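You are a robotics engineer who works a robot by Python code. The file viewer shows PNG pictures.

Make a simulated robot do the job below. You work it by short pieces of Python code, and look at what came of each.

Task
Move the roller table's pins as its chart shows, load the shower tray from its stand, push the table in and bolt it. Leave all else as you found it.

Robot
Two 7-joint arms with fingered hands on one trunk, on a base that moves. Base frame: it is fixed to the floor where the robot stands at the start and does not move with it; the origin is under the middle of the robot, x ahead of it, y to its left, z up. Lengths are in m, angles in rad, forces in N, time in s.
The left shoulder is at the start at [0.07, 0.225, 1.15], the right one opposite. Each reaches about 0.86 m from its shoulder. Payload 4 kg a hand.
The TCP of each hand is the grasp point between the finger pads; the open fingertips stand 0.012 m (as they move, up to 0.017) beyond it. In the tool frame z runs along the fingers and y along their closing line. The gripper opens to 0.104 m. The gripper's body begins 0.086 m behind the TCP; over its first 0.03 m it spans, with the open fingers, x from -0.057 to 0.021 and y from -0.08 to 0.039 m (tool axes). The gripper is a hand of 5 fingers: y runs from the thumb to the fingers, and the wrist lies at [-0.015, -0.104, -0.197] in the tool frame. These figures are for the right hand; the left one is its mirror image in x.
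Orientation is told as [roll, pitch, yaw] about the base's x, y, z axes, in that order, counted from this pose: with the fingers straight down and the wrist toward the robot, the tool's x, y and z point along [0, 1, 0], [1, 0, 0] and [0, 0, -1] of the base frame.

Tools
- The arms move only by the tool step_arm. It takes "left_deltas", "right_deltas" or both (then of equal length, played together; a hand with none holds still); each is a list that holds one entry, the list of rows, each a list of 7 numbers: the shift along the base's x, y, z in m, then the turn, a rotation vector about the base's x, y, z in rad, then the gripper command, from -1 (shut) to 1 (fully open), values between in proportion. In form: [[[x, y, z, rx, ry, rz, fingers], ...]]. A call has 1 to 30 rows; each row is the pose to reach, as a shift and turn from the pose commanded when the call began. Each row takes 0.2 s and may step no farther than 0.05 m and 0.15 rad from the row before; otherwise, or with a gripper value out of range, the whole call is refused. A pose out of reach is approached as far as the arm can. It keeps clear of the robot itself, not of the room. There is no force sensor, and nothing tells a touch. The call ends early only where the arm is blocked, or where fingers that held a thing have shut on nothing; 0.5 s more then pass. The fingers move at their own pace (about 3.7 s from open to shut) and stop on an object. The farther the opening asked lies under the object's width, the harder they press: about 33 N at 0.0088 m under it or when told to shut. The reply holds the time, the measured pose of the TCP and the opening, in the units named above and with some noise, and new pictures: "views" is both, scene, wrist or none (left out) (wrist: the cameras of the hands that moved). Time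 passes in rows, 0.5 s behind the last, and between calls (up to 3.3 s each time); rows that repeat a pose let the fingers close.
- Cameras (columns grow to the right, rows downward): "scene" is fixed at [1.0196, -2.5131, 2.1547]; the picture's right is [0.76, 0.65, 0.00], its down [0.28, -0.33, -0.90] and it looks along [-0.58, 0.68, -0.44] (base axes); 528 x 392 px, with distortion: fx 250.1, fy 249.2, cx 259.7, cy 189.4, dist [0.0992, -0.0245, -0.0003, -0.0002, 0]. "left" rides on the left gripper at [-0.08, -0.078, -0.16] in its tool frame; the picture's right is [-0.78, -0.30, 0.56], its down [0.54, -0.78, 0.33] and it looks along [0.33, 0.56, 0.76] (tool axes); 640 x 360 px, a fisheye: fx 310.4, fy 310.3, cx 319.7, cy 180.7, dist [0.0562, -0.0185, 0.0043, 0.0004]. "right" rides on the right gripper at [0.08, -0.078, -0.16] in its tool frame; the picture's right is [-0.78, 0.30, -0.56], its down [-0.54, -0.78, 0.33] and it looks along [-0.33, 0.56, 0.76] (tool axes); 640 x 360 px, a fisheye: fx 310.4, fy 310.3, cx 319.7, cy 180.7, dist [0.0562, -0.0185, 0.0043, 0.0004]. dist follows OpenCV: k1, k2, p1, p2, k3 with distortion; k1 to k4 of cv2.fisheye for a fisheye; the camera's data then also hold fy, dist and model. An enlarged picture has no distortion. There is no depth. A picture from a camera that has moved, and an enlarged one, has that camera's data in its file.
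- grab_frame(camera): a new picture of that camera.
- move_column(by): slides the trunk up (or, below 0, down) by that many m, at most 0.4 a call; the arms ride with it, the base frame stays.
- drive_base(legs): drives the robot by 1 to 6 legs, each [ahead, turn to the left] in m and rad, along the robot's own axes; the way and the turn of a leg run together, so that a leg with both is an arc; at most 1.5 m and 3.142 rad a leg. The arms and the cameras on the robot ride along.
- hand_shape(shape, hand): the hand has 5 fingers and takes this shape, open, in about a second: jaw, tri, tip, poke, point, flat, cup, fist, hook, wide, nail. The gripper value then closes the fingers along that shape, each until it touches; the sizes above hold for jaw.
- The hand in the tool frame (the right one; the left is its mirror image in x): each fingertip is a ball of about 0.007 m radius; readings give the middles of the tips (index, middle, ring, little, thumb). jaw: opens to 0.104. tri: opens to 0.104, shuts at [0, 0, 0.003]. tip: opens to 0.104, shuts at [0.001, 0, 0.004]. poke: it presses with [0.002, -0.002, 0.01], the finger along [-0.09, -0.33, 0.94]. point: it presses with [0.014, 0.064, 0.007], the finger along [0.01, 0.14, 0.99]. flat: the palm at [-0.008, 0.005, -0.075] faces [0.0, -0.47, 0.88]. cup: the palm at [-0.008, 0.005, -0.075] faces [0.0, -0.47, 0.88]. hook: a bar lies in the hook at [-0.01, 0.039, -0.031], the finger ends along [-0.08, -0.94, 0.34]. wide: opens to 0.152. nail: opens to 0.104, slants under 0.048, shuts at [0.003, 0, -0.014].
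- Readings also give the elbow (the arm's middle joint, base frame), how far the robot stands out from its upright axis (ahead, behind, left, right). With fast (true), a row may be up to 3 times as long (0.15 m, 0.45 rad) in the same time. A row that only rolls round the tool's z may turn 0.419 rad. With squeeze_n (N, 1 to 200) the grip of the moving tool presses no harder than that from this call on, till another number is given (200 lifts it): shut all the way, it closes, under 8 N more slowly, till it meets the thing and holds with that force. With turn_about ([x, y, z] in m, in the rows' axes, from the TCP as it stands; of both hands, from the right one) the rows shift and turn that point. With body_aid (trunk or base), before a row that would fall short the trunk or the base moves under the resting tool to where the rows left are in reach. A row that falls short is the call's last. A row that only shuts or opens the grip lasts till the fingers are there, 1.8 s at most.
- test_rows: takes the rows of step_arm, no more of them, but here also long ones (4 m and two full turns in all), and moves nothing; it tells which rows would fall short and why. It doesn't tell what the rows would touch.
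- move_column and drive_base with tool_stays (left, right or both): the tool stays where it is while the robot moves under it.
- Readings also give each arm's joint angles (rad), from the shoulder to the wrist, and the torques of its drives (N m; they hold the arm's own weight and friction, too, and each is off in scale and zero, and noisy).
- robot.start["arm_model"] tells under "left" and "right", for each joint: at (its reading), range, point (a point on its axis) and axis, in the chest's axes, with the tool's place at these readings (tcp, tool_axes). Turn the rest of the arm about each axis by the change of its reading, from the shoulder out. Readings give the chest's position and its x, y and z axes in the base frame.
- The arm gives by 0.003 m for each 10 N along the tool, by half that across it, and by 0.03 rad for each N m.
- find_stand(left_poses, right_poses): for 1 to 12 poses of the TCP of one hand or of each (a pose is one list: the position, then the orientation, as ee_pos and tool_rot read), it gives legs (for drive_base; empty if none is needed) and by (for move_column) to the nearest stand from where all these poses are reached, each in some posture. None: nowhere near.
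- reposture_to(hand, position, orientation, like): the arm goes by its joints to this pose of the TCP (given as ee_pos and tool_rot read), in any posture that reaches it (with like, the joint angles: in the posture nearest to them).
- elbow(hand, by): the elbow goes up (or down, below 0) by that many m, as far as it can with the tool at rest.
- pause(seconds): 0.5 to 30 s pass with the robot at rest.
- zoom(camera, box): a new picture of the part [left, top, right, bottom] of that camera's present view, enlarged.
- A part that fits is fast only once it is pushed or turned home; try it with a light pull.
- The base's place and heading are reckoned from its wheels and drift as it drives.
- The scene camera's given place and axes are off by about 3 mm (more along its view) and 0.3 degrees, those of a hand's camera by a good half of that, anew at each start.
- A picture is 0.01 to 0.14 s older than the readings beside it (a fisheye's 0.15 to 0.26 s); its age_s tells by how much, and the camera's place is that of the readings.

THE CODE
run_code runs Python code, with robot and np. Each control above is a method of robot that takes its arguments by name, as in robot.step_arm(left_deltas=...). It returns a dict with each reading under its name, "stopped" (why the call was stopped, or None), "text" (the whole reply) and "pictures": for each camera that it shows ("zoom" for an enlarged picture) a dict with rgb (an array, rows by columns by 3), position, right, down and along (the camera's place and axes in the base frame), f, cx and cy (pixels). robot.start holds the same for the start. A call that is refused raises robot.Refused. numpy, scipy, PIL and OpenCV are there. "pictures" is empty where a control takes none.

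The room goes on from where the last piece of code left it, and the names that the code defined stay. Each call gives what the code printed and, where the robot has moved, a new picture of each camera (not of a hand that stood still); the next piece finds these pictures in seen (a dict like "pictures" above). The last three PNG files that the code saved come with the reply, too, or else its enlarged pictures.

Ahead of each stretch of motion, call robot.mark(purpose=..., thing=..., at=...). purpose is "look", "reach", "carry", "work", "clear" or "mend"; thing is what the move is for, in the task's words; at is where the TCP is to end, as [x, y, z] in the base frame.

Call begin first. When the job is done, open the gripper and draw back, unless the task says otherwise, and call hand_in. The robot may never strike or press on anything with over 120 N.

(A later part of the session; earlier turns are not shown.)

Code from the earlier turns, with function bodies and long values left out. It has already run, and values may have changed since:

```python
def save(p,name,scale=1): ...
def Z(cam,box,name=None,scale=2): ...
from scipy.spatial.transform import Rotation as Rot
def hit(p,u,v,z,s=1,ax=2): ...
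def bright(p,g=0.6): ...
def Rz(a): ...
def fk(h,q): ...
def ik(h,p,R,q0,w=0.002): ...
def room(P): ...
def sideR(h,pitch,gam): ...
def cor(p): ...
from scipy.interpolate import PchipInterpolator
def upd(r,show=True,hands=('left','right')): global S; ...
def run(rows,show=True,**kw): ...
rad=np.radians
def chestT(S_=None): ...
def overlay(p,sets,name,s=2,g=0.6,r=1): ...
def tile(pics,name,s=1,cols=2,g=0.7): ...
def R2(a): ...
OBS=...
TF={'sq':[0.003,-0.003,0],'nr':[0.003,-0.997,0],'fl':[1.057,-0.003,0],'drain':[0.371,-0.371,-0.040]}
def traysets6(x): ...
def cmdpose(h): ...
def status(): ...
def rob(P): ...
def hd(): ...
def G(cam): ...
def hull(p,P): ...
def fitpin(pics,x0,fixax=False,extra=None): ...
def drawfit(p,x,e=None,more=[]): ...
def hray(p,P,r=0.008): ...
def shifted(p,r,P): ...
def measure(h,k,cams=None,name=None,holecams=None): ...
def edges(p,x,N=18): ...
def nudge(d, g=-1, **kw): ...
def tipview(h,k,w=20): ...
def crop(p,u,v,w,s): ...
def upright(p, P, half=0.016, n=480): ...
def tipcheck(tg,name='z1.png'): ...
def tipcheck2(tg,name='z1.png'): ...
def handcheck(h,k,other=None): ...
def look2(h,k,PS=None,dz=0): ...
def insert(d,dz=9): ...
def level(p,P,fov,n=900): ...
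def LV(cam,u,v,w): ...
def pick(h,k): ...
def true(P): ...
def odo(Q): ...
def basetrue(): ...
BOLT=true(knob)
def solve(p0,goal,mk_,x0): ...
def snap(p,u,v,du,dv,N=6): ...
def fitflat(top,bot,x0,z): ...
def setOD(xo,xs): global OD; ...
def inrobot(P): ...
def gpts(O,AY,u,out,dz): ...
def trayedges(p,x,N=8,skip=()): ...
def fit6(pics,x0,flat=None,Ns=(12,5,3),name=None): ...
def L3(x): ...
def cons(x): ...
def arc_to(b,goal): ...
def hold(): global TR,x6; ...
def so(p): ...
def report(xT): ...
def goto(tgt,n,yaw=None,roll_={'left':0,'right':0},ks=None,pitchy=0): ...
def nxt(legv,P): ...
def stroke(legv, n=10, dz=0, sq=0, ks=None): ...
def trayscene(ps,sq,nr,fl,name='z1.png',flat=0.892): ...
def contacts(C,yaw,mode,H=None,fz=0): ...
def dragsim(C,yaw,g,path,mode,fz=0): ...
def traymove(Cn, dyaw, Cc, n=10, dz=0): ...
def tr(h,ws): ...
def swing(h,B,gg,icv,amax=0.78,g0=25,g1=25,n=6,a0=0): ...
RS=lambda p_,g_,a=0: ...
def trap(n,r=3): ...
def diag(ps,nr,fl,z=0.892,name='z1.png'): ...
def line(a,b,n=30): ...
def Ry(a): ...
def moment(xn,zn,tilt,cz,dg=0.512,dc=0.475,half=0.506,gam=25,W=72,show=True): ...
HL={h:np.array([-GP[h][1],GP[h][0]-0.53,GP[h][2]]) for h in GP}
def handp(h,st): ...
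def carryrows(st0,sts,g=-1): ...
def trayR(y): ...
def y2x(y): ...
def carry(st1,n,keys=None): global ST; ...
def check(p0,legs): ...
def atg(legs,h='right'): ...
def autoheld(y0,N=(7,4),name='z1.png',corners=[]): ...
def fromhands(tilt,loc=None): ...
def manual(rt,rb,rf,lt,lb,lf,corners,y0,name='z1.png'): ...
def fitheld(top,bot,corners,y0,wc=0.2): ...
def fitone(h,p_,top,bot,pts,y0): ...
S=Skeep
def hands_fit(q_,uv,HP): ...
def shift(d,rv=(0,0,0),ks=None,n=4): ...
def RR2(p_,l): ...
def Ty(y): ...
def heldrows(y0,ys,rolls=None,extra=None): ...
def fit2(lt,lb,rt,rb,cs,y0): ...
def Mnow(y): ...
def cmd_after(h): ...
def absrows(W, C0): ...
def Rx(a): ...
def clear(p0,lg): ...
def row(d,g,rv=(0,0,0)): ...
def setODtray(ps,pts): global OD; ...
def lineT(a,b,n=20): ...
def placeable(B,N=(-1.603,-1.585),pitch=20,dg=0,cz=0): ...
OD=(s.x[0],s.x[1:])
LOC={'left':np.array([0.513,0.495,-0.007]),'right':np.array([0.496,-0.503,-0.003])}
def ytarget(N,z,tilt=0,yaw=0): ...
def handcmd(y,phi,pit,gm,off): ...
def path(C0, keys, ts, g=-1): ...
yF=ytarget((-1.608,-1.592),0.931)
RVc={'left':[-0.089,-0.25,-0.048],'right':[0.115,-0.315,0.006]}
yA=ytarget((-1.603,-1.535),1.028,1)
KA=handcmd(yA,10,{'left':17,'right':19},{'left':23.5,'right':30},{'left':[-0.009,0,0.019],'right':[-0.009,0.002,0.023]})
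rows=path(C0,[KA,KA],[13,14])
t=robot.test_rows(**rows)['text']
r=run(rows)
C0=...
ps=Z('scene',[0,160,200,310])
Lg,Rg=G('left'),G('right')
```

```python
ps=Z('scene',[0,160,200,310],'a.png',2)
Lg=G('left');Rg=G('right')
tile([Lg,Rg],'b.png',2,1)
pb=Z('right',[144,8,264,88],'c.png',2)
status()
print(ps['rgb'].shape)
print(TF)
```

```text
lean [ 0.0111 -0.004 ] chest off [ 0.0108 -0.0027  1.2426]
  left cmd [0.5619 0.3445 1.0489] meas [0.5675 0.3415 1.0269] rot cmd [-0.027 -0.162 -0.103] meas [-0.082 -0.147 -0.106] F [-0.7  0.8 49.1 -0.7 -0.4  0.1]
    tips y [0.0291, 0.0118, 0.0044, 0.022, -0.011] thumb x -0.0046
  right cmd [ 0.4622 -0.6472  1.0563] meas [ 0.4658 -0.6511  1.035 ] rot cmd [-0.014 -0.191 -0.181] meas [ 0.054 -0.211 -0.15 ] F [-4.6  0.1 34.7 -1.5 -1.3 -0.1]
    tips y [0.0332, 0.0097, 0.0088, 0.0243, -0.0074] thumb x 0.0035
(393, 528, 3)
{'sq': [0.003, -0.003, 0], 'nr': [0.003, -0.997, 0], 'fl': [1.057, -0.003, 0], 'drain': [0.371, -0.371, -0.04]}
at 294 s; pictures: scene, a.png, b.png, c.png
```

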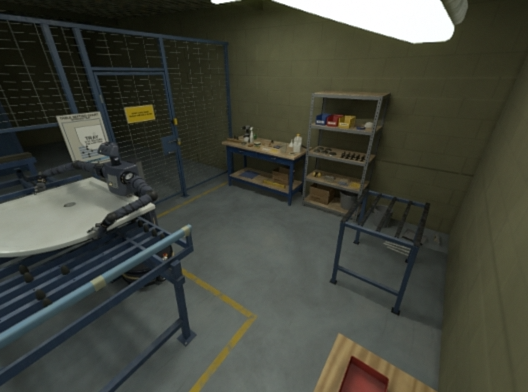

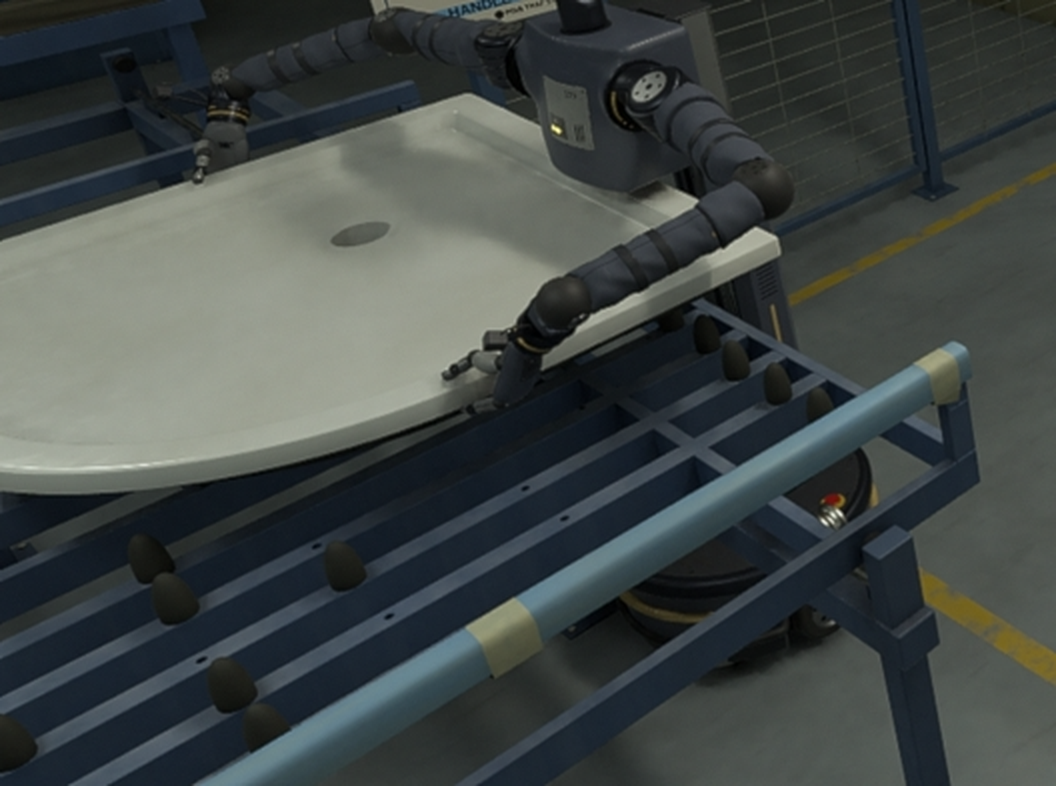

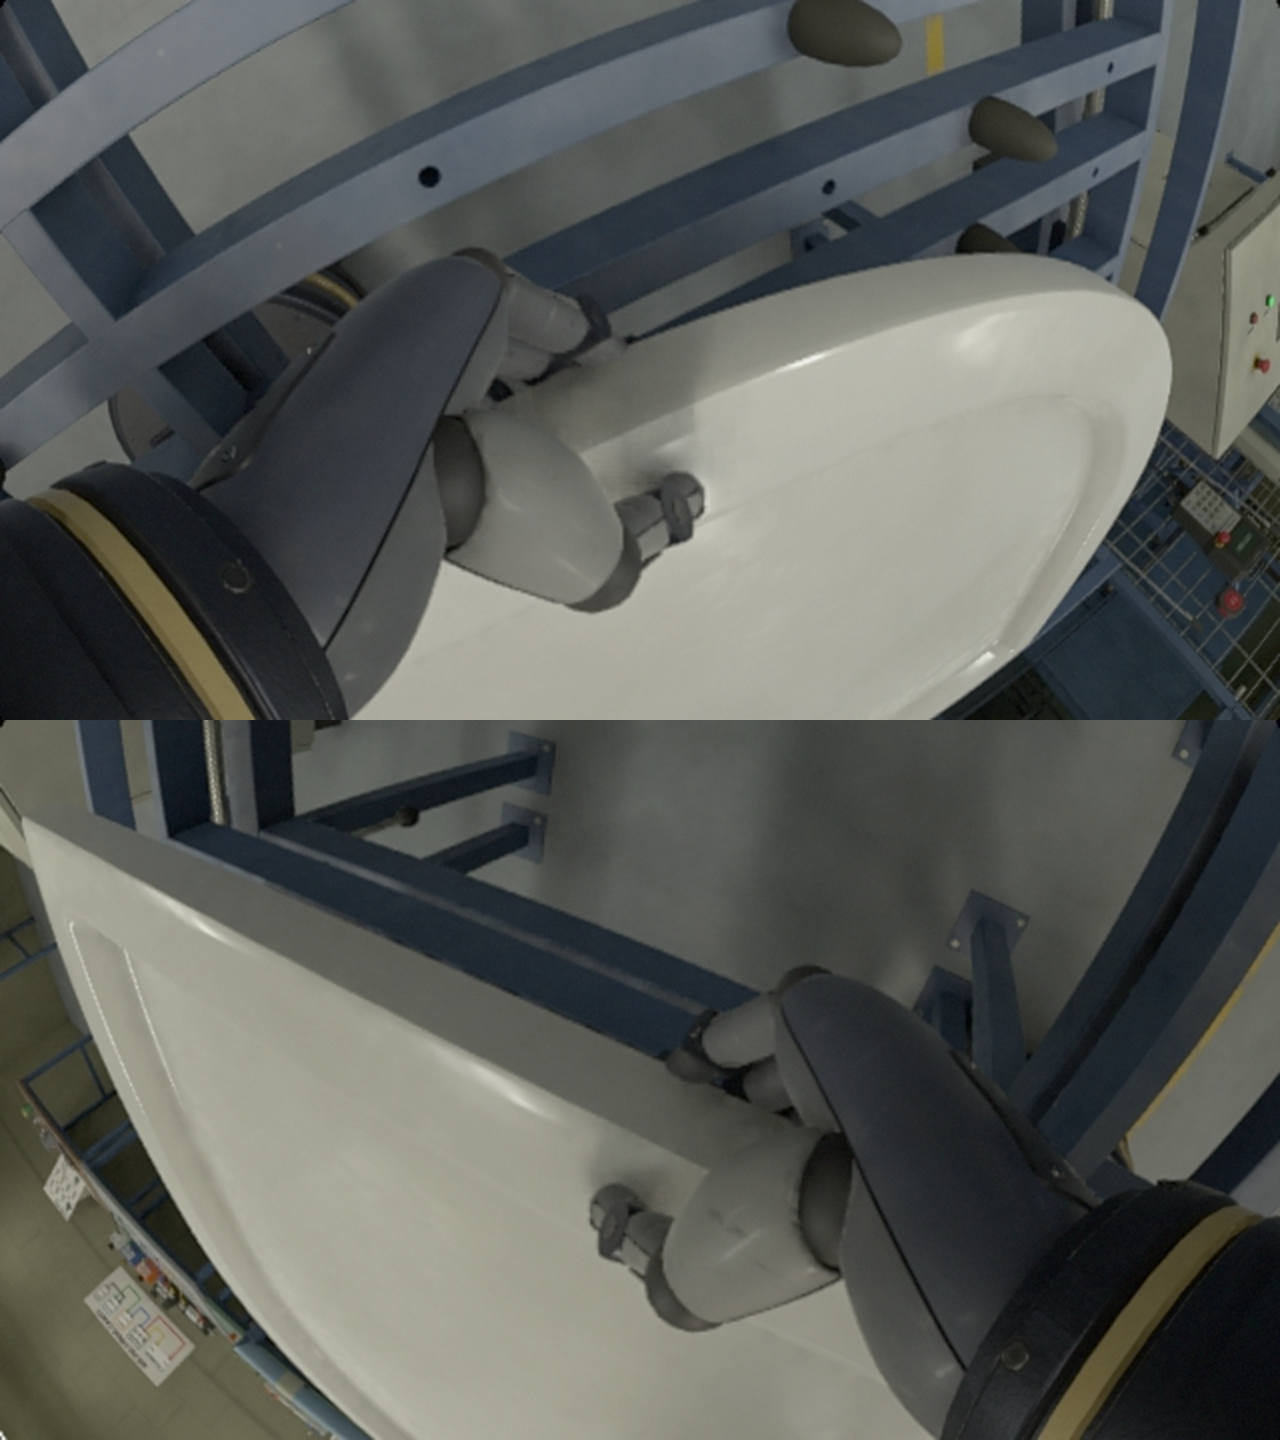

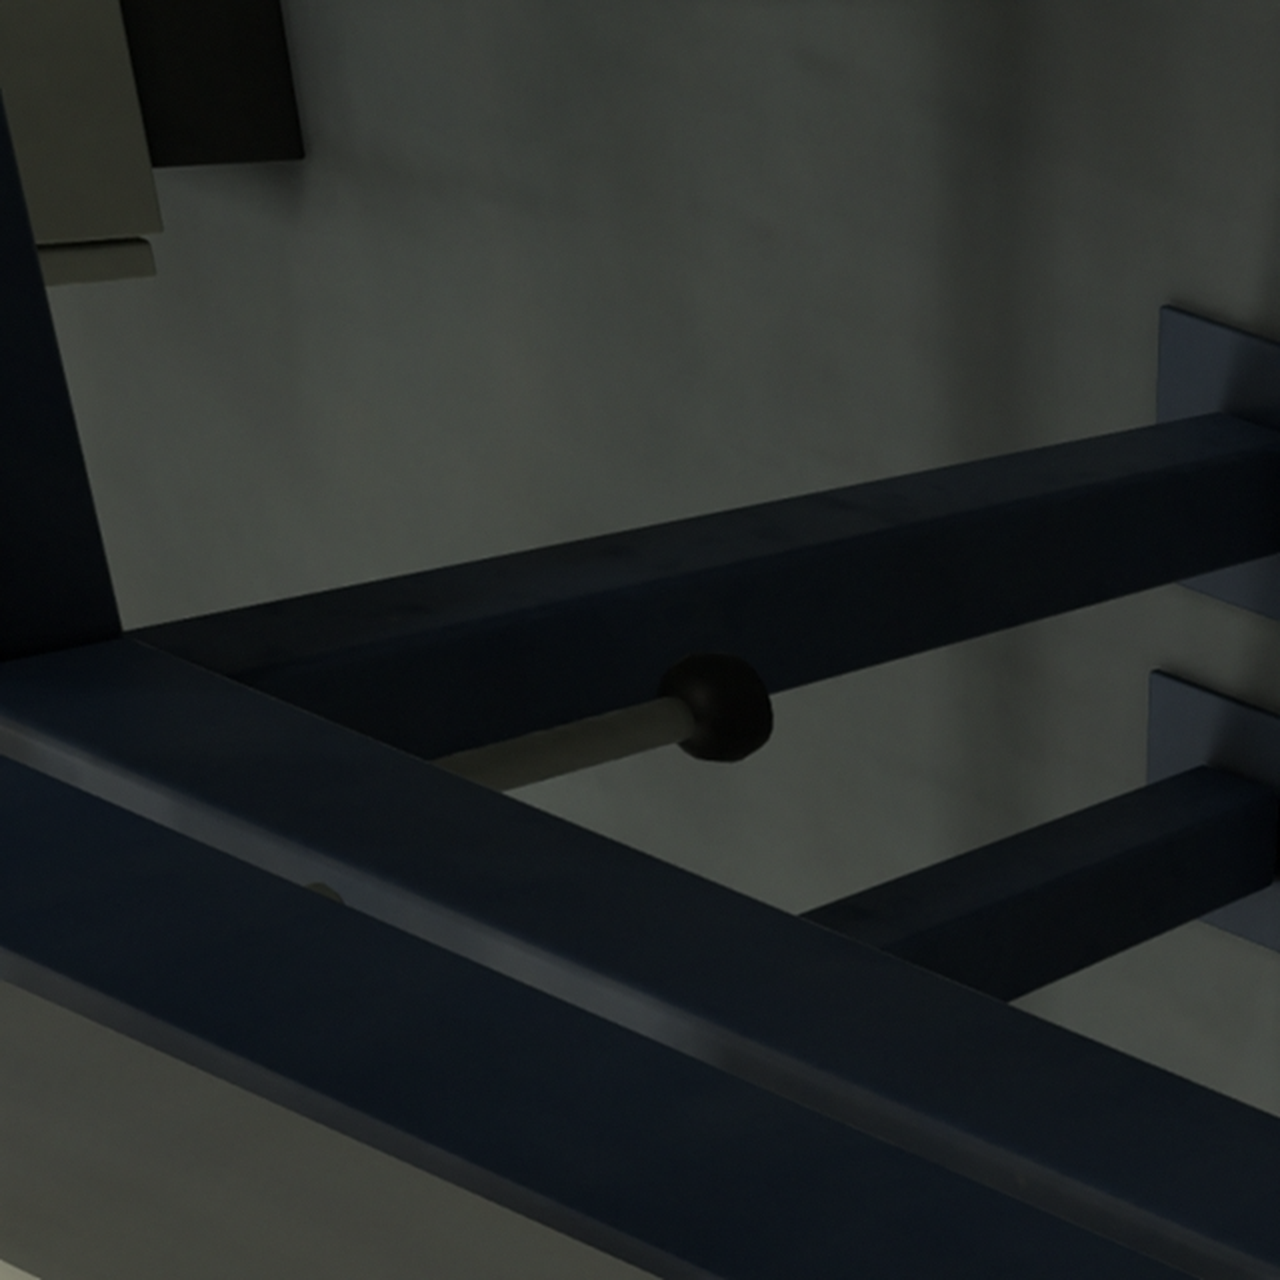

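```python
KN1=(pb,(717/2,707/2),(OD[0],OD[1].copy()))
y0=fromhands(rad(-1),LOC);print(y0)
yT=fit2([(590,452),(800,360),(900,322),(1170,370),(1143,480),(1080,583),(1010,662)],[(640,338),(750,298),(850,268),(950,254)],
        [(700,1168),(500,1072),(300,967),(100,860),(50,935),(100,1085),(200,1278),(300,1392)],[(660,1058),(400,943),(200,861)],[('nr',RR2(Rg,[(23,818-720)])[0])],y0)
x=y2x(yT);R=trayR(yT)
for k in TF: print(k,true(x[:3]+R@TF[k]).round(4))
print('N',true(rob(yT[:3])))
# holes in left cam
for nm,(u,v) in {'D3':(429,176),'C4':(828,187),'a':(1110,67),'b':(1095,172)}.items():
    print(nm,true(hit(Lg,u/2-.25,v/2-.25,0.841)).round(4))
for nm,(u,v),z in [('fl',(779,238),1.04),('sq',(468,93),1.04),('drain',(360,234),0.99)]:
    zz=true(x[:3]+R@TF[nm])[2];print(nm,room(hit(cor(ps),u/2-.25,v/2-.25,zz)).round(4))
overlay(so(ps),traysets6(x),'a.png',2)
overlay(Lg,traysets6(x),'b.png',2);overlay(Rg,traysets6(x),'c.png',2)
```

```text
[ 0.0145 -0.1079  1.0447 -0.0038 -0.0175 -0.0852]
near edge [ 0.0258 -0.1048  1.0309] roll,tilt,yaw [ 0.2  0.5 -5.1] res [1.1, 0.1, -0.5, 3.1, 0.9, -0.2, 0.1, 0.4, 0.6, 0.1, 0.0, -0.1, -2.1, -3.7, -3.3, 0.1, -0.2, -0.7, -0.2, -1.2, -1.0, -0.1, 0.8, 0.2, 0.4]
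  left tcp in tray [ 1.0226 -0.4998 -0.0102]
  right tcp in tray [ 0.0249 -0.4868  0.0009]
sq [-2.1277 -1.542   1.0294]
nr [-2.1338 -2.536   1.039 ]
fl [-1.0737 -1.5485  1.0324]
drain [-1.7619 -1.9126  0.994 ]
N [-1.6007 -1.5422  1.0309]
D3 [-1.0622 -2.017   0.841 ]
C4 [-1.1747 -2.2443  0.841 ]
a [-1.1745 -2.5891  0.841 ]
b [-1.2883 -2.5884  0.841 ]
fl [-1.084  -1.5299  1.0324]
sq [-2.1626 -1.5387  1.0294]
drain [-1.7599 -1.9123  0.994 ]
at 294 s; pictures: a.png, b.png, c.png
```

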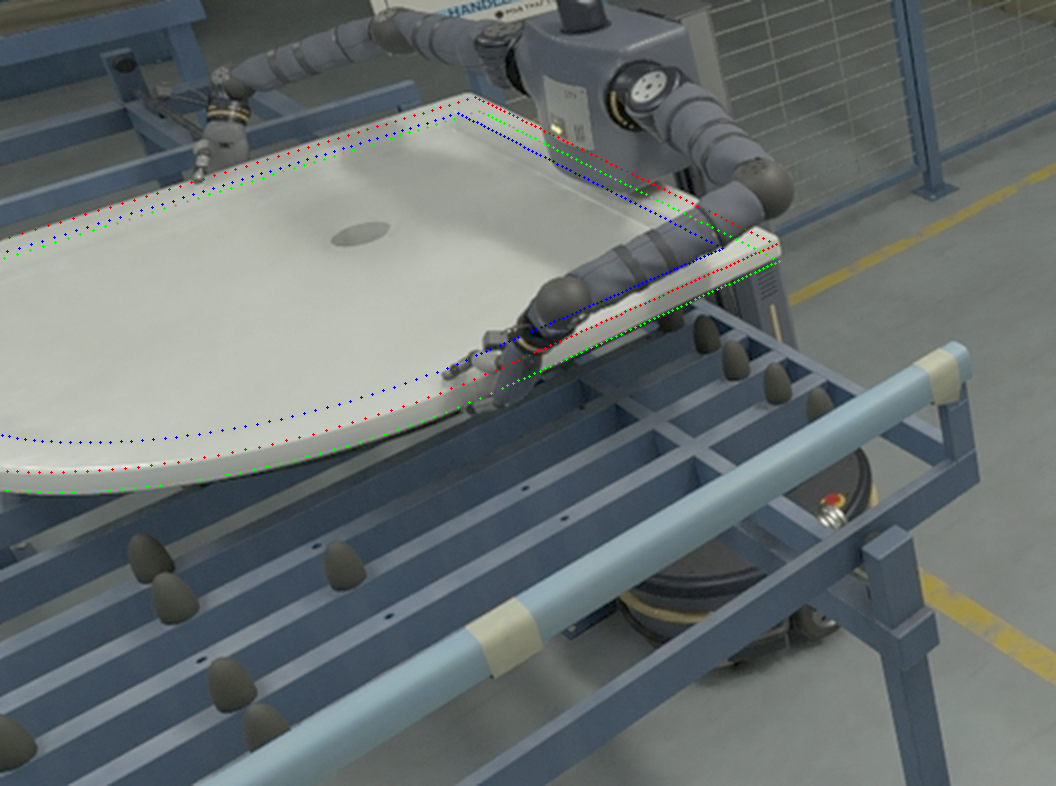

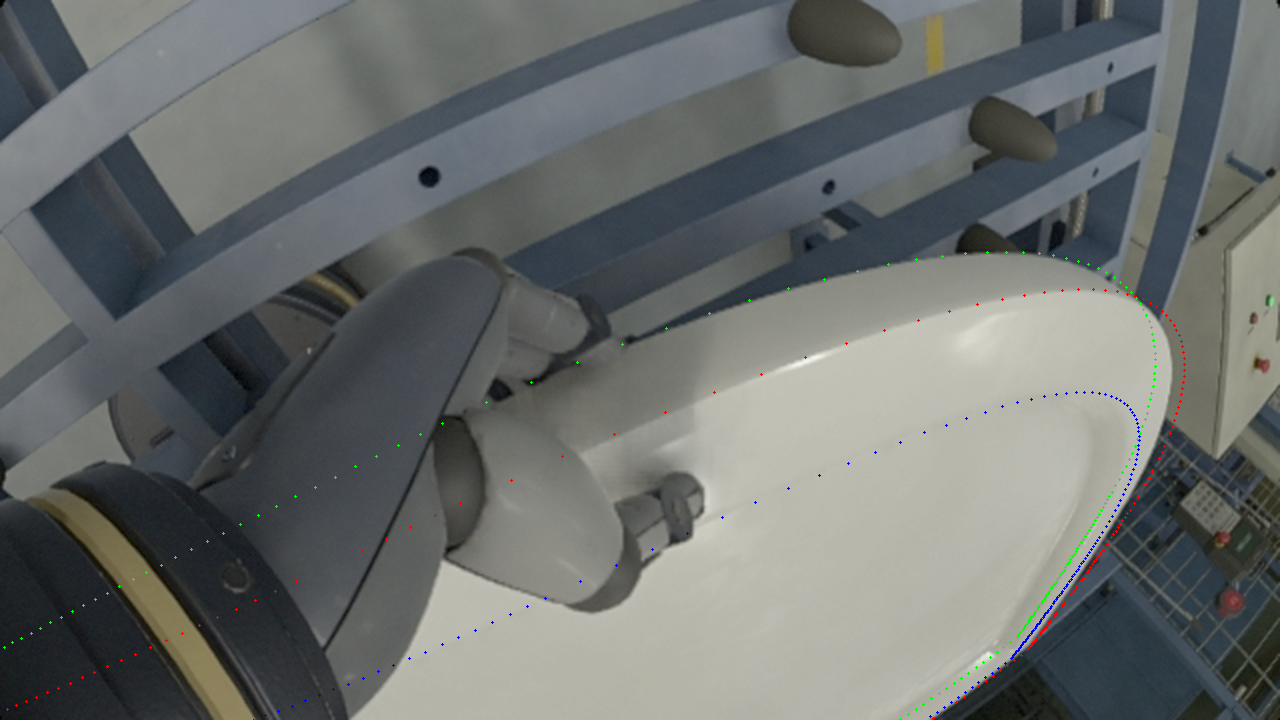

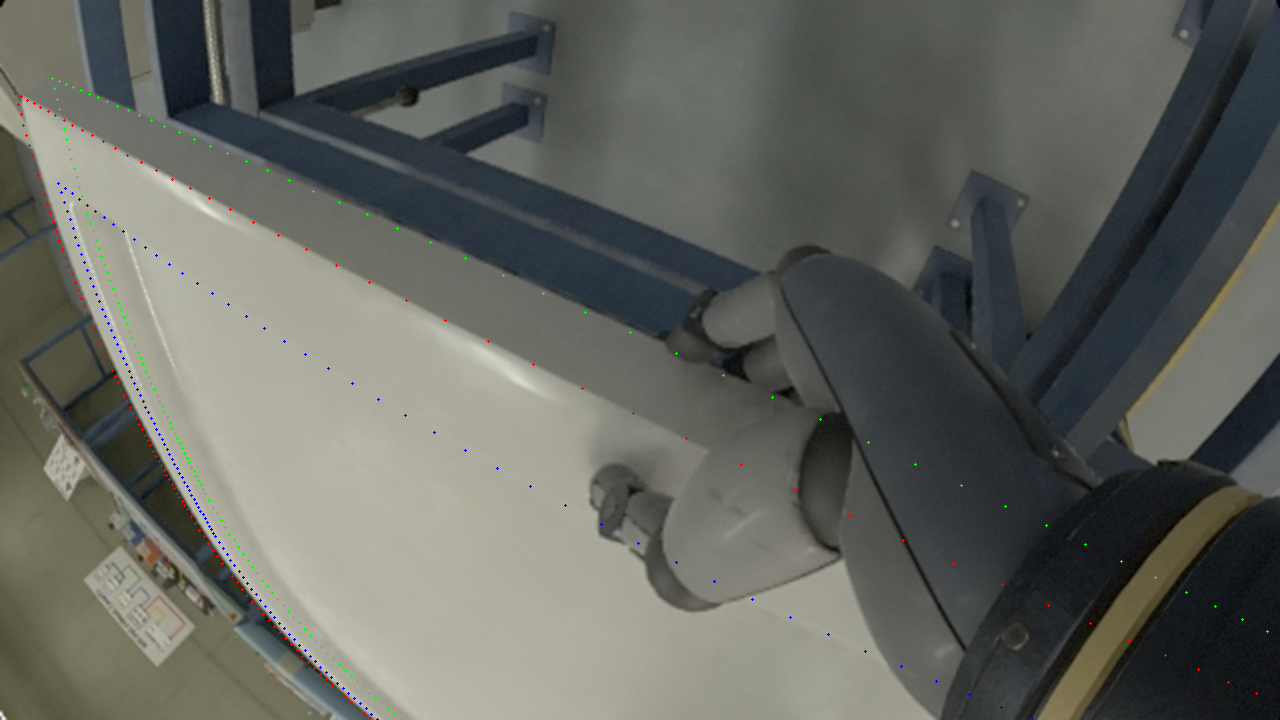

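```python
offA={'left':[-0.009,0,0.019],'right':[-0.009,0.002,0.023]}
print(KA)
t_=handcmd(ytarget((-1.603,-1.535),1.036,0),10,{'left':17,'right':19},{'left':23.5,'right':30},offA)
for h in HL: print(h,t_[h][0]-KA[h][0],Rot.from_matrix(t_[h][1]@KA[h][1].T).as_rotvec())
c,A=chestT()
def chk(K):
    for h in HL:
        p=rob(K[h][0]);R=Rz(hd())@K[h][1];q,e=ik(h,A.T@(p-c),A.T@R,np.array(S[h+'_joint angles']));pts=fk(h,q)[2]
        print('  ',h,K[h][0].round(3),q.round(2),round(e,4),'reach',np.linalg.norm(pts[5]-pts[1]).round(3),'elbow',true(c+A@pts[3]).round(3))
chk(KA)
KB=handcmd(ytarget((-1.605,-1.584),1.018,0),9.5,{'left':17,'right':22},{'left':23.5,'right':33.5},offA);chk(KB)
KC=handcmd(ytarget((-1.608,-1.590),0.94,0),8,{'left':17,'right':23},{'left':23.5,'right':36},offA);chk(KC)
KF=handcmd(ytarget((-1.608,-1.592),0.931,0),0,{'left':18,'right':23},{'left':23.5,'right':36},[0,0,-0.006]);chk(KF)
print(robot.start['arm_model']['right'])
```

```text
{'left': (array([0.5617, 0.3444, 1.049 ]), array([[-0.9114,  0.1897,  0.3652],
       [-0.307 ,  0.2776, -0.9103],
       [-0.2741, -0.9418, -0.1948]])), 'right': (array([ 0.4622, -0.6468,  1.0567]), array([[ 0.7827,  0.1367,  0.6073],
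       [-0.5394, -0.338 ,  0.7712],
       [ 0.3107, -0.9312, -0.1908]]))}
left [-0.0001  0.     -0.001 ] [0. 0. 0.]
right [-0.0001  0.     -0.0007] [0. 0. 0.]
   left [0.562 0.344 1.049] [ 1.06  1.4  -1.16  1.65  2.07 -0.93  1.8 ] 0.0 reach 0.465 elbow [-0.944 -1.614  1.214]
   right [ 0.462 -0.647  1.057] [ 1.55  1.62 -1.73  1.   -0.68  1.24 -1.93] 0.0 reach 0.581 elbow [-2.048 -1.635  1.236]
   left [0.61  0.338 1.03 ] [ 1.11  1.23 -1.19  1.45  2.03 -0.97  1.78] 0.0 reach 0.505 elbow [-0.957 -1.663  1.193]
   right [ 0.511 -0.653  1.038] [ 1.55  1.51 -1.8   0.92 -0.64  1.11 -1.91] 0.0 reach 0.592 elbow [-2.043 -1.673  1.234]
   left [0.616 0.335 0.952] [ 1.    1.14 -1.23  1.33  2.06 -0.89  1.66] 0.0 reach 0.528 elbow [-0.969 -1.681  1.165]
   right [ 0.516 -0.656  0.96 ] [ 1.34  1.41 -1.88  0.82 -0.37  0.98 -2.09] 0.0 reach 0.603 elbow [-2.035 -1.7    1.216]
   left [0.627 0.335 0.918] [ 1.05  1.03 -1.28  1.17  2.02 -1.01  1.7 ] 0.0 reach 0.557 elbow [-0.986 -1.713  1.154]
   right [ 0.527 -0.658  0.922] [ 1.24  1.24 -1.87  0.56 -0.39  1.1  -2.04] 0.0 reach 0.626 elbow [-2.014 -1.747  1.192]
{'at': [1.14825, 0.65345, -1.11404, 2.38464, -2.35951, 1.90014, -1.75004], 'range': [[-1.15192, 2.96706], [-0.40143, 2.56563], [-2.56563, 2.56563], [0.03491, 2.51327], [-2.86234, 2.86234], [-2.00713, 2.00713], [-3.00197, 3.00197]], 'point': [[0.0698, -0.1551, 0.0001], [0.0698, -0.2251, 0.0001], [0.1415, -0.2853, -0.0322], [0.3224, -0.4114, -0.1038], [0.3362, -0.3171, -0.07], [0.3234, -0.1207, 0.0057], [0.3566, -0.1208, -0.0382]], 'axis': [[0.0, -1.0, -0.0001], [-0.41, 0.0001, -0.9121], [0.7242, -0.608, -0.3255], [0.1234, -0.3502, 0.9285], [-0.0604, 0.9313, 0.3592], [-0.7856, 0.1777, -0.5927], [0.6023, -0.0003, -0.7983]], 'slides': [False, False, False, False, False, False, False],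 'tcp': [0.428, -0.1058, -0.1915], 'tool_axes': [[-0.0003, 1.0, -0.0006], [1.0, 0.0003, 0.0005], [0.0005, -0.0006, -1.0]]}
at 294 s; pictures: none, as the robot has not moved
```

```python
rows=path(C0,[KB,KC,KF],[5,10,13])
t=robot.test_rows(**rows)['text'];print(t.split('\n')[0][:200])
if 'every row is in reach' in t:
    robot.mark(purpose='carry',thing='shower tray',at=[float(v) for v in rob(KF['left'][0])])
    r=run(rows);print(r['stopped']);status()
    C0=KF
    ps=Z('scene',[0,160,200,310],'a.png',2)
    Lg=G('left');Rg=G('right');tile([Lg,Rg],'b.png',2,1)
else: print(t)
```

```text
every row is in reach
t 297.5 stopped None base [-1.3857, -1.5884, -1.379] chest z 1.2431
  left [-0.9398, -2.1392, 0.9212] [-0.537, 1.32, -0.009] w 0.0127 q [1.007, 0.984, -1.223, 1.079, 2.089, -1.025, 1.62] tau [22.1, 5.4, 11.13, 3.18, 1.17, 1.76, -0.13] el [-0.8589, -1.732, 1.1401]
  right [-1.9366, -2.2227, 0.9228] [0.817, 1.222, -2.843] w 0.0159 q [1.126, 1.127, -1.855, 0.318, -0.187, 1.241, -2.171] tau [13.84, 1.16, 3.55, -1.84, 2.51, 1.44, 0.03] el [-1.8533, -1.8903, 1.1698]
  NOTE ["left joints allow a turn about the tool's z of: [2.269, -0.698]", "right joints allow a turn about the tool's z of: [0.0, -0.698]"]
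None
 lean [ 0.0001 -0.003 ] chest off [-0.0014 -0.0036  1.2431]
  left cmd [0.6266 0.3347 0.9178] meas [0.6257 0.3327 0.9212] rot cmd [-0.001  0.013 -0.102] meas [-0.066 -0.022 -0.104] F [-2.8 -6.8 12.3  0.1 -1.   0.2]
    tips y [0.019, 0.005, 0.0038, 0.022, -0.0193] thumb x -0.0023
  right cmd [ 0.5272 -0.6587  0.9218] meas [ 0.5177 -0.6617  0.9228] rot cmd [-0.066 -0.069 -0.284] meas [-0.027 -0.125 -0.253] F [ 6.1 -5.9  5.9  0.1 -0.7  0.4]
    tips y [0.0231, 0.0022, 0.0055, 0.0275, -0.0168] thumb x 0.003
at 297 s; pictures: scene, right, left, a.png, b.png
```

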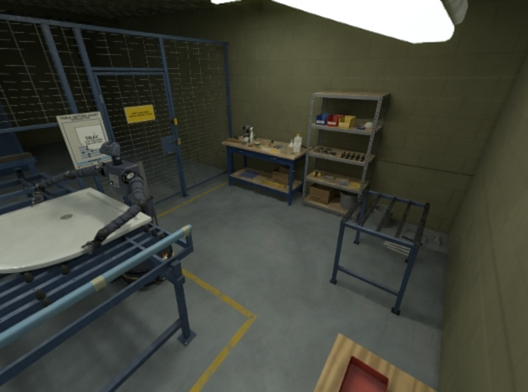

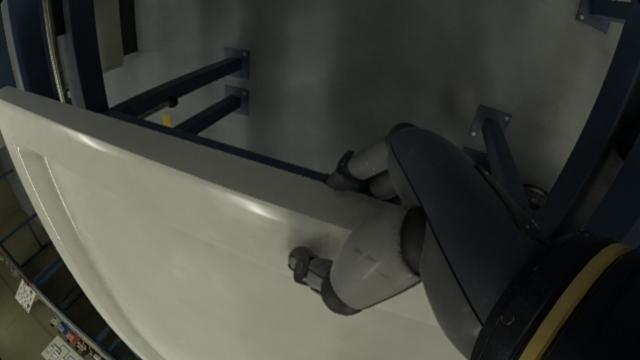

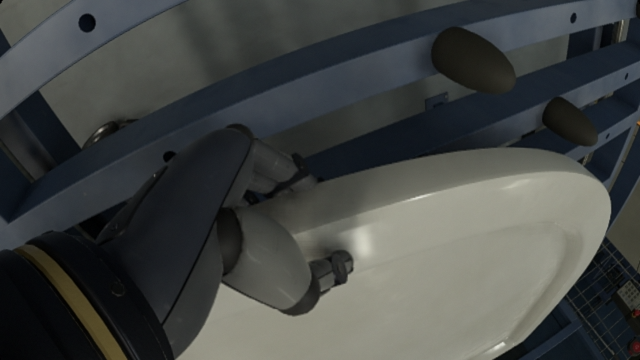

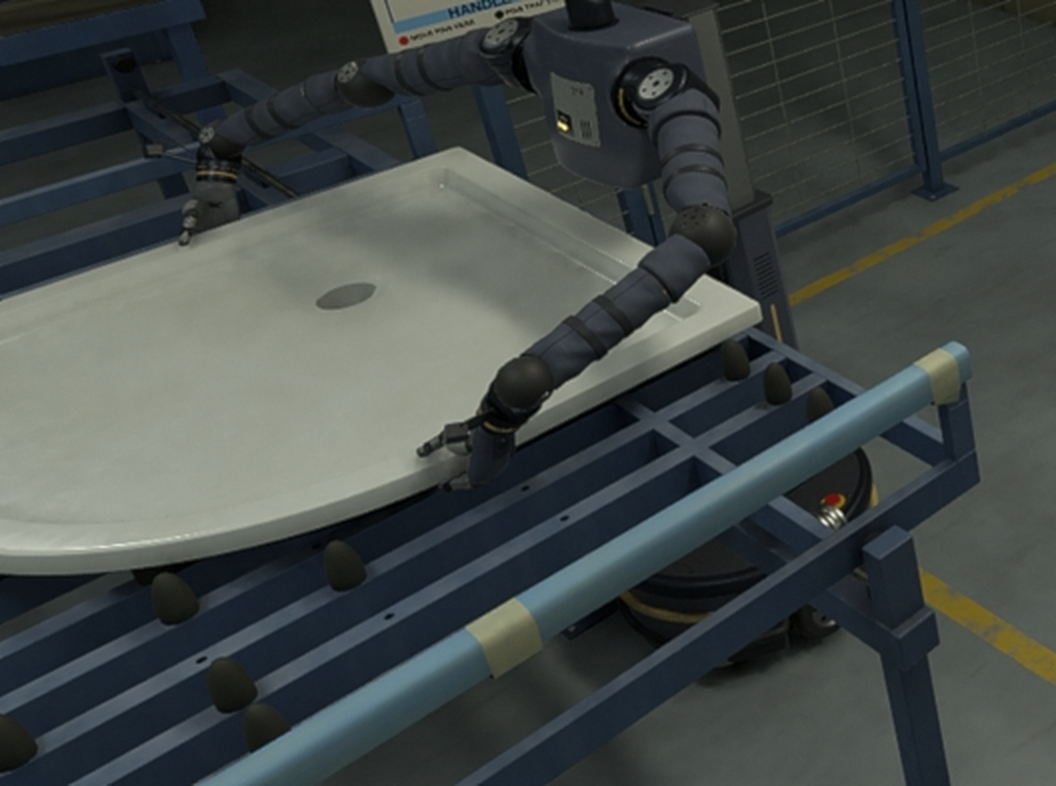

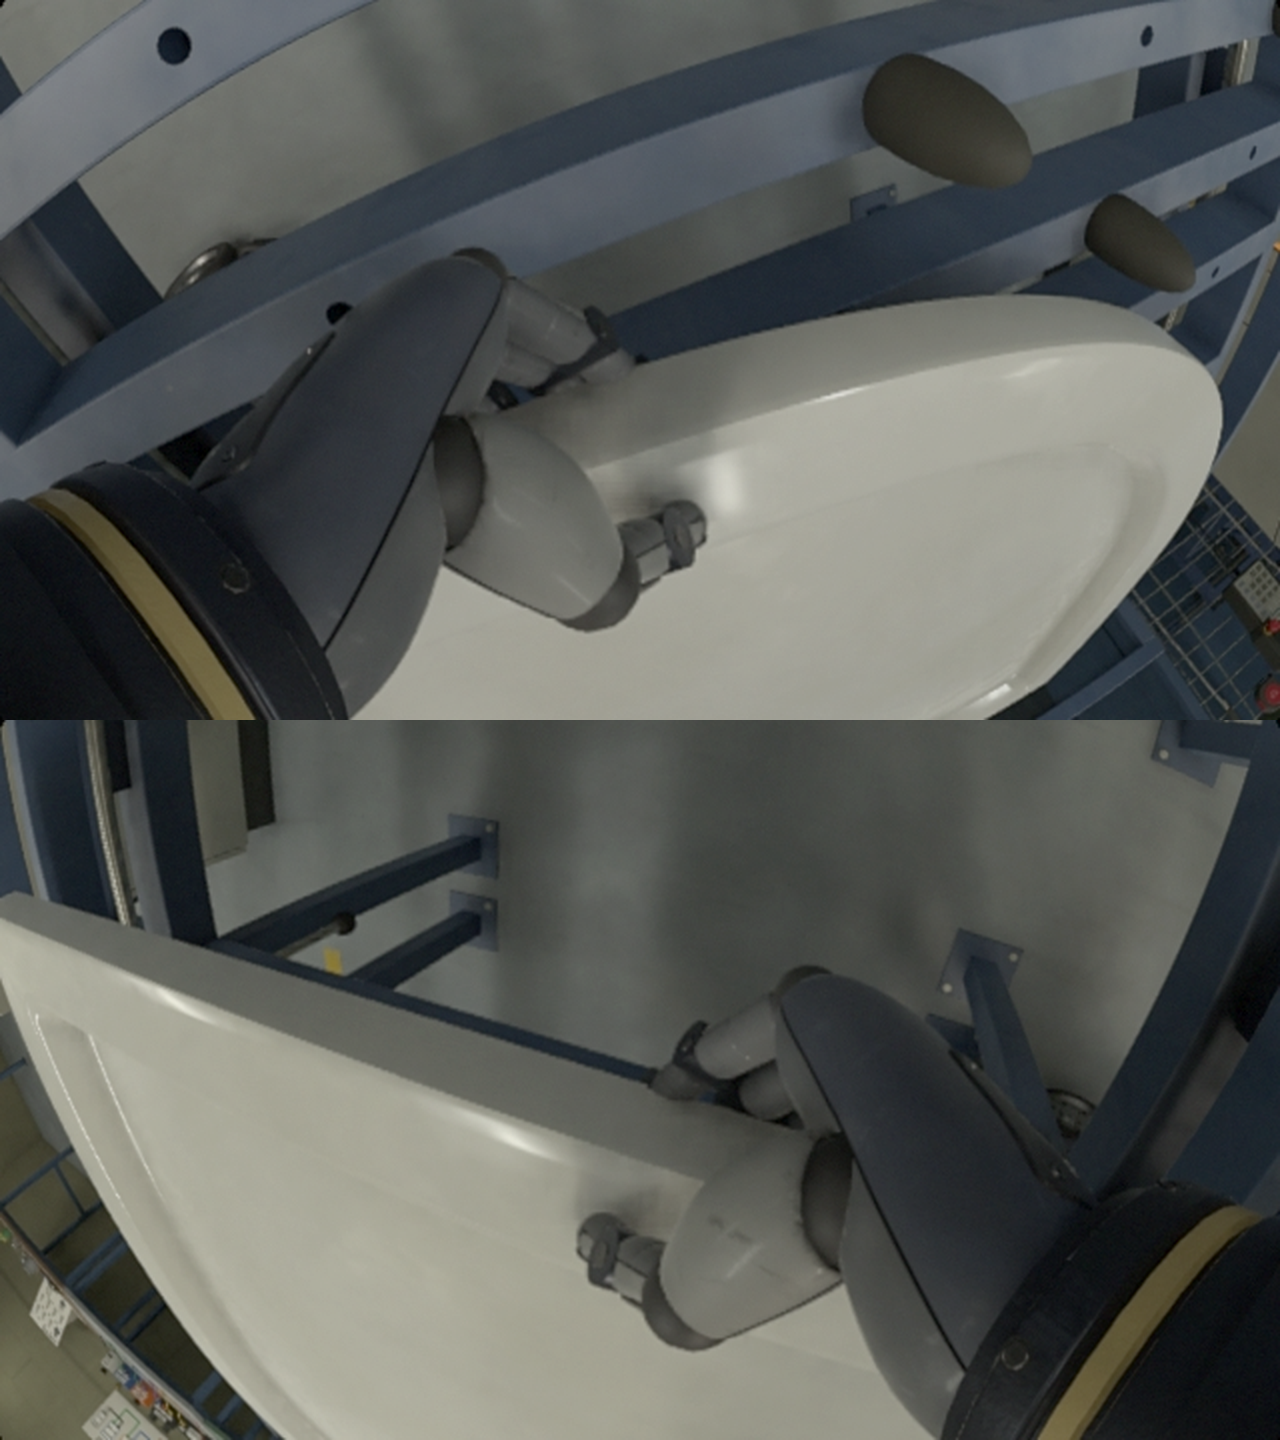

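```python
y0=fromhands(rad(0),LOC);print(y0)
yT=fit2([(590,469),(800,399),(900,373),(1222,420),(1190,510),(1120,605),(1040,685)],[(640,361),(750,330),(850,310),(950,298)],
        [(700,1181),(500,1112),(300,1037),(100,956),(30,1040),(100,1178),(200,1322),(290,1420)],[(650,1083),(400,999),(200,946),(100,917)],[],y0)
x=y2x(yT);R=trayR(yT)
for k in TF: print(k,true(x[:3]+R@TF[k]).round(4))
print('N',true(rob(yT[:3])))
for nm,(u,v) in {'D2':(174,46),'B3':(1146,36),'a':(1252,152),'b':(1215,272)}.items():
    print(nm,true(hit(Lg,u/2-.25,v/2-.25,0.841)).round(4))
for nm,(u,v),zz in [('fl',(761,305),0.931),('sq',(457,146),0.931),('drain',(346,296),0.891)]:
    print(nm,room(hit(cor(ps),u/2-.25,v/2-.25,zz)).round(4))
pa=Z('scene',[110,190,190,250]);pb_=Z('scene',[0,235,80,295]);pc=Z('scene',[50,105,130,165]);pd=Z('scene',[0,160,80,220])
tile([pa,pb_,pc,pd],'a.png',1.3,2)
pk=Z('right',[112,62,232,142],'c.png',1)
overlay(so(ps),traysets6(x),'b.png',2)
import glob;print(sorted(glob.glob('*.png')))
```

```text
[ 0.0696 -0.1146  0.927   0.0024  0.     -0.0912]
near edge [ 0.0834 -0.1291  0.9435] roll,tilt,yaw [-0.3 -1.2 -4.3] res [0.1, 0.2, 0.6, -0.6, -1.2, -1.2, -0.3, 0.3, 0.3, 0.2, 0.0, 0.1, 0.8, 2.5, 3.1, -0.9, -0.7, -0.1, 0.6, -0.4, -1.4, -0.0, 0.4]
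  left tcp in tray [ 1.0311 -0.5067 -0.0091]
  right tcp in tray [ 0.0313 -0.4731 -0.0132]
sq [-2.1471 -1.6088  0.9461]
nr [-2.139  -2.6025  0.9251]
fl [-1.0932 -1.6001  0.9408]
drain [-1.7764 -1.9728  0.8965]
N [-1.6202 -1.6015  0.9435]
D2 [-0.9516 -2.0181  0.841 ]
B3 [-1.0629 -2.4111  0.841 ]
a [-1.1729 -2.5845  0.841 ]
b [-1.2855 -2.5847  0.841 ]
fl [-1.0795 -1.5884  0.931 ]
sq [-2.1487 -1.5937  0.931 ]
drain [-1.7628 -1.9632  0.891 ]
['a.png', 'b.png', 'c.png', 's.png', 'z1.png', 'z2.png', 'z3.png']
at 297 s; pictures: a.png, c.png, b.png
```

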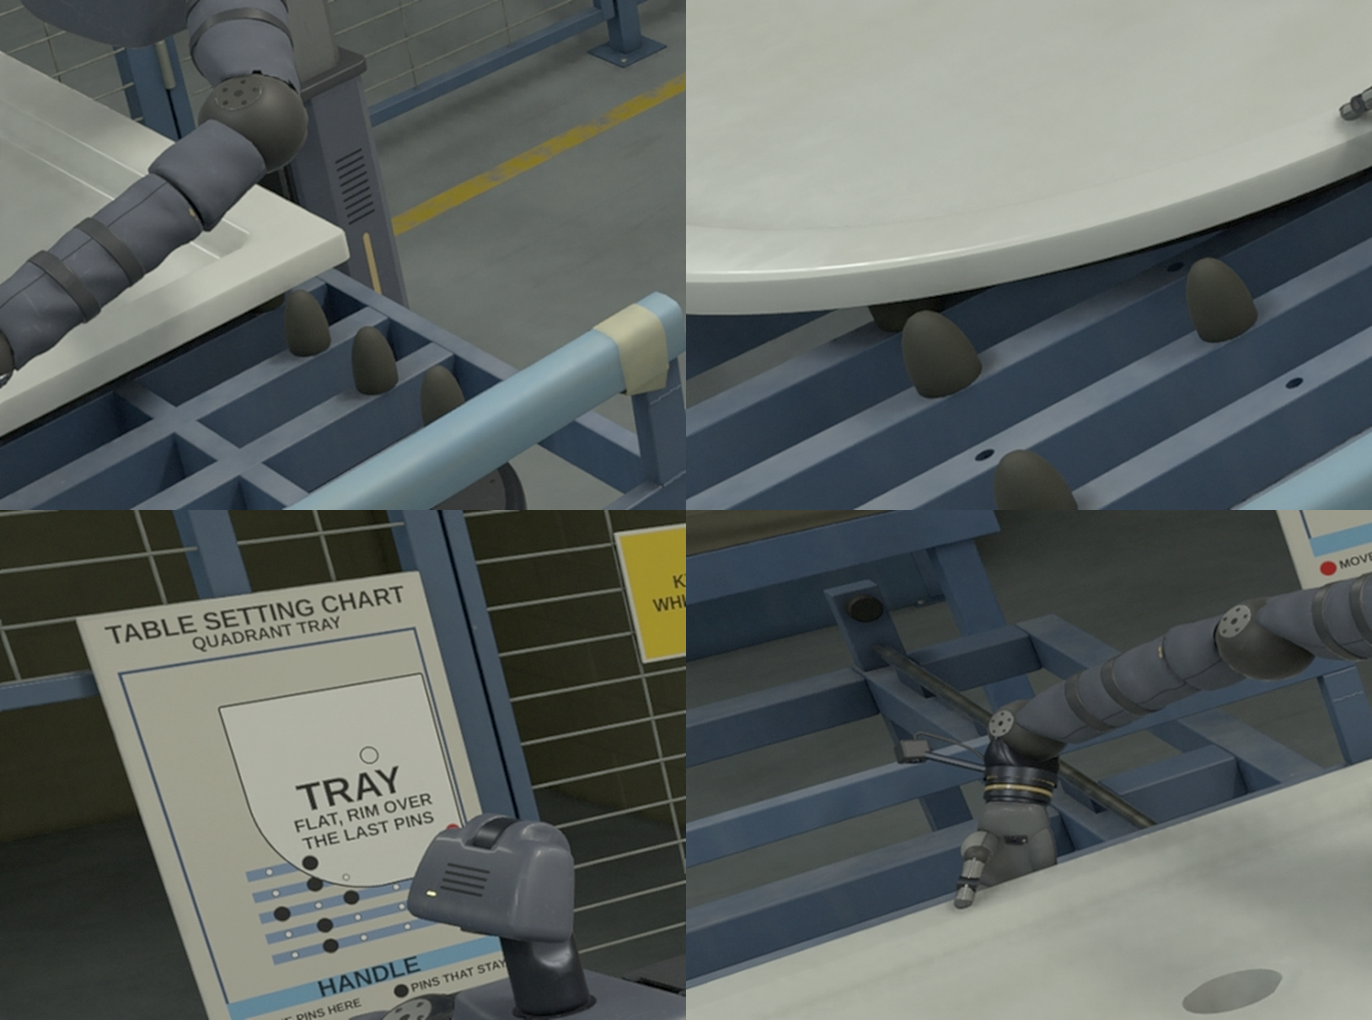

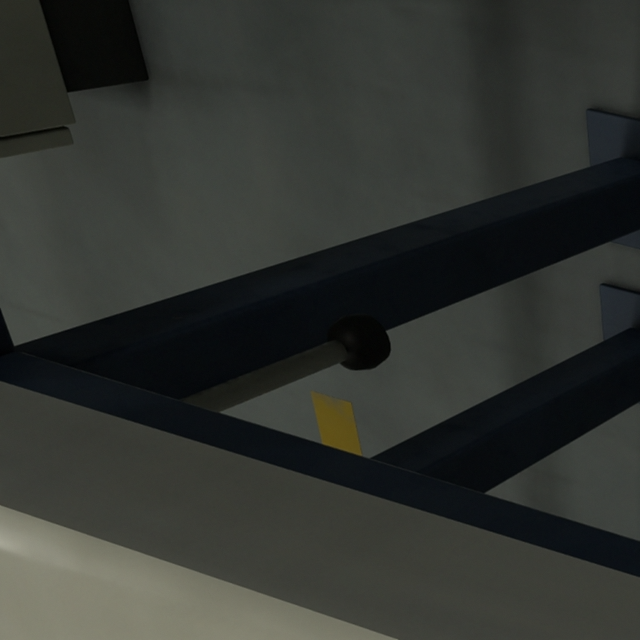

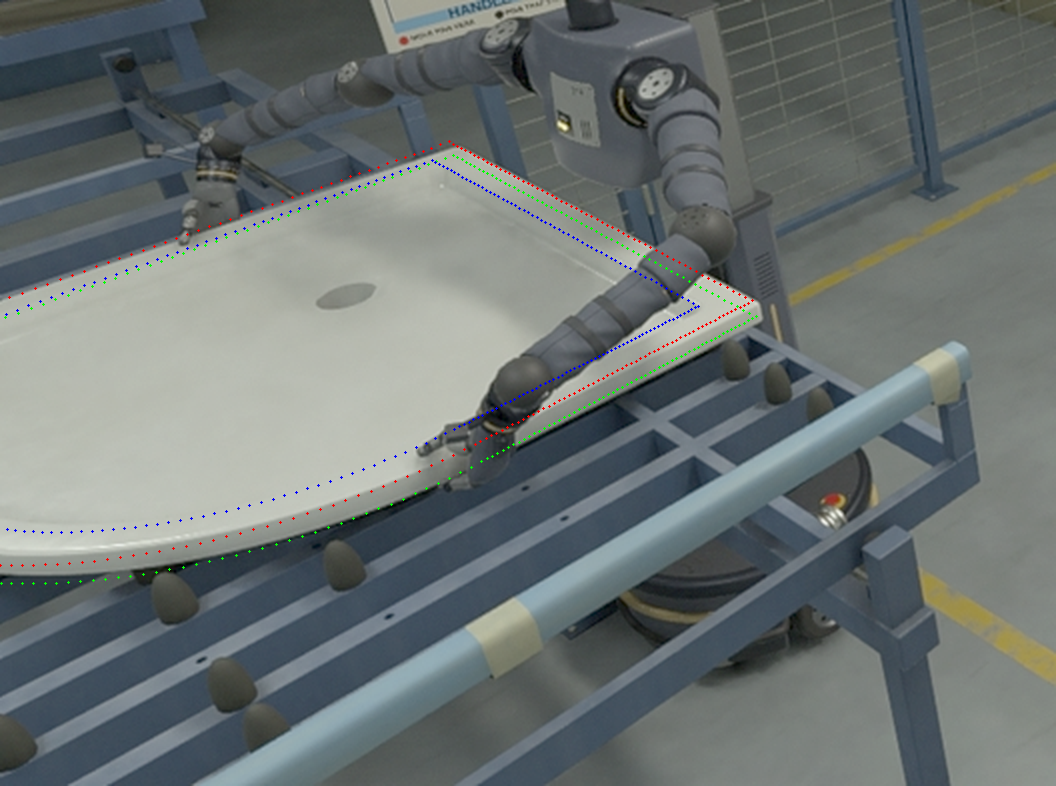

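```python
KN2=(pk,(361,342),(OD[0],OD[1].copy()))
yF=ytarget((-1.610,-1.591),0.931,0);x=y2x(yF)
overlay(so(ps),traysets6(x)[:2],'b.png',2)
overlay(Lg,traysets6(x)[:2],'a.png',2);overlay(Rg,traysets6(x)[:2],'c.png',2)
print(OBS);print(BOLT)
```

```text
{'wall': (1.22, 3, -5, 5), 'shelf': (-0.8, 0.12, 0.89, 2), 'side': (0.58, 1.3, -3, -1.5), 'table': (-2.5, -0.5, -3, -1.52), 'bench': (-2.45, -0.9, 0.72, 2)}
[-1.948  -2.7419  0.4058]
at 297 s; pictures: b.png, a.png, c.png
```

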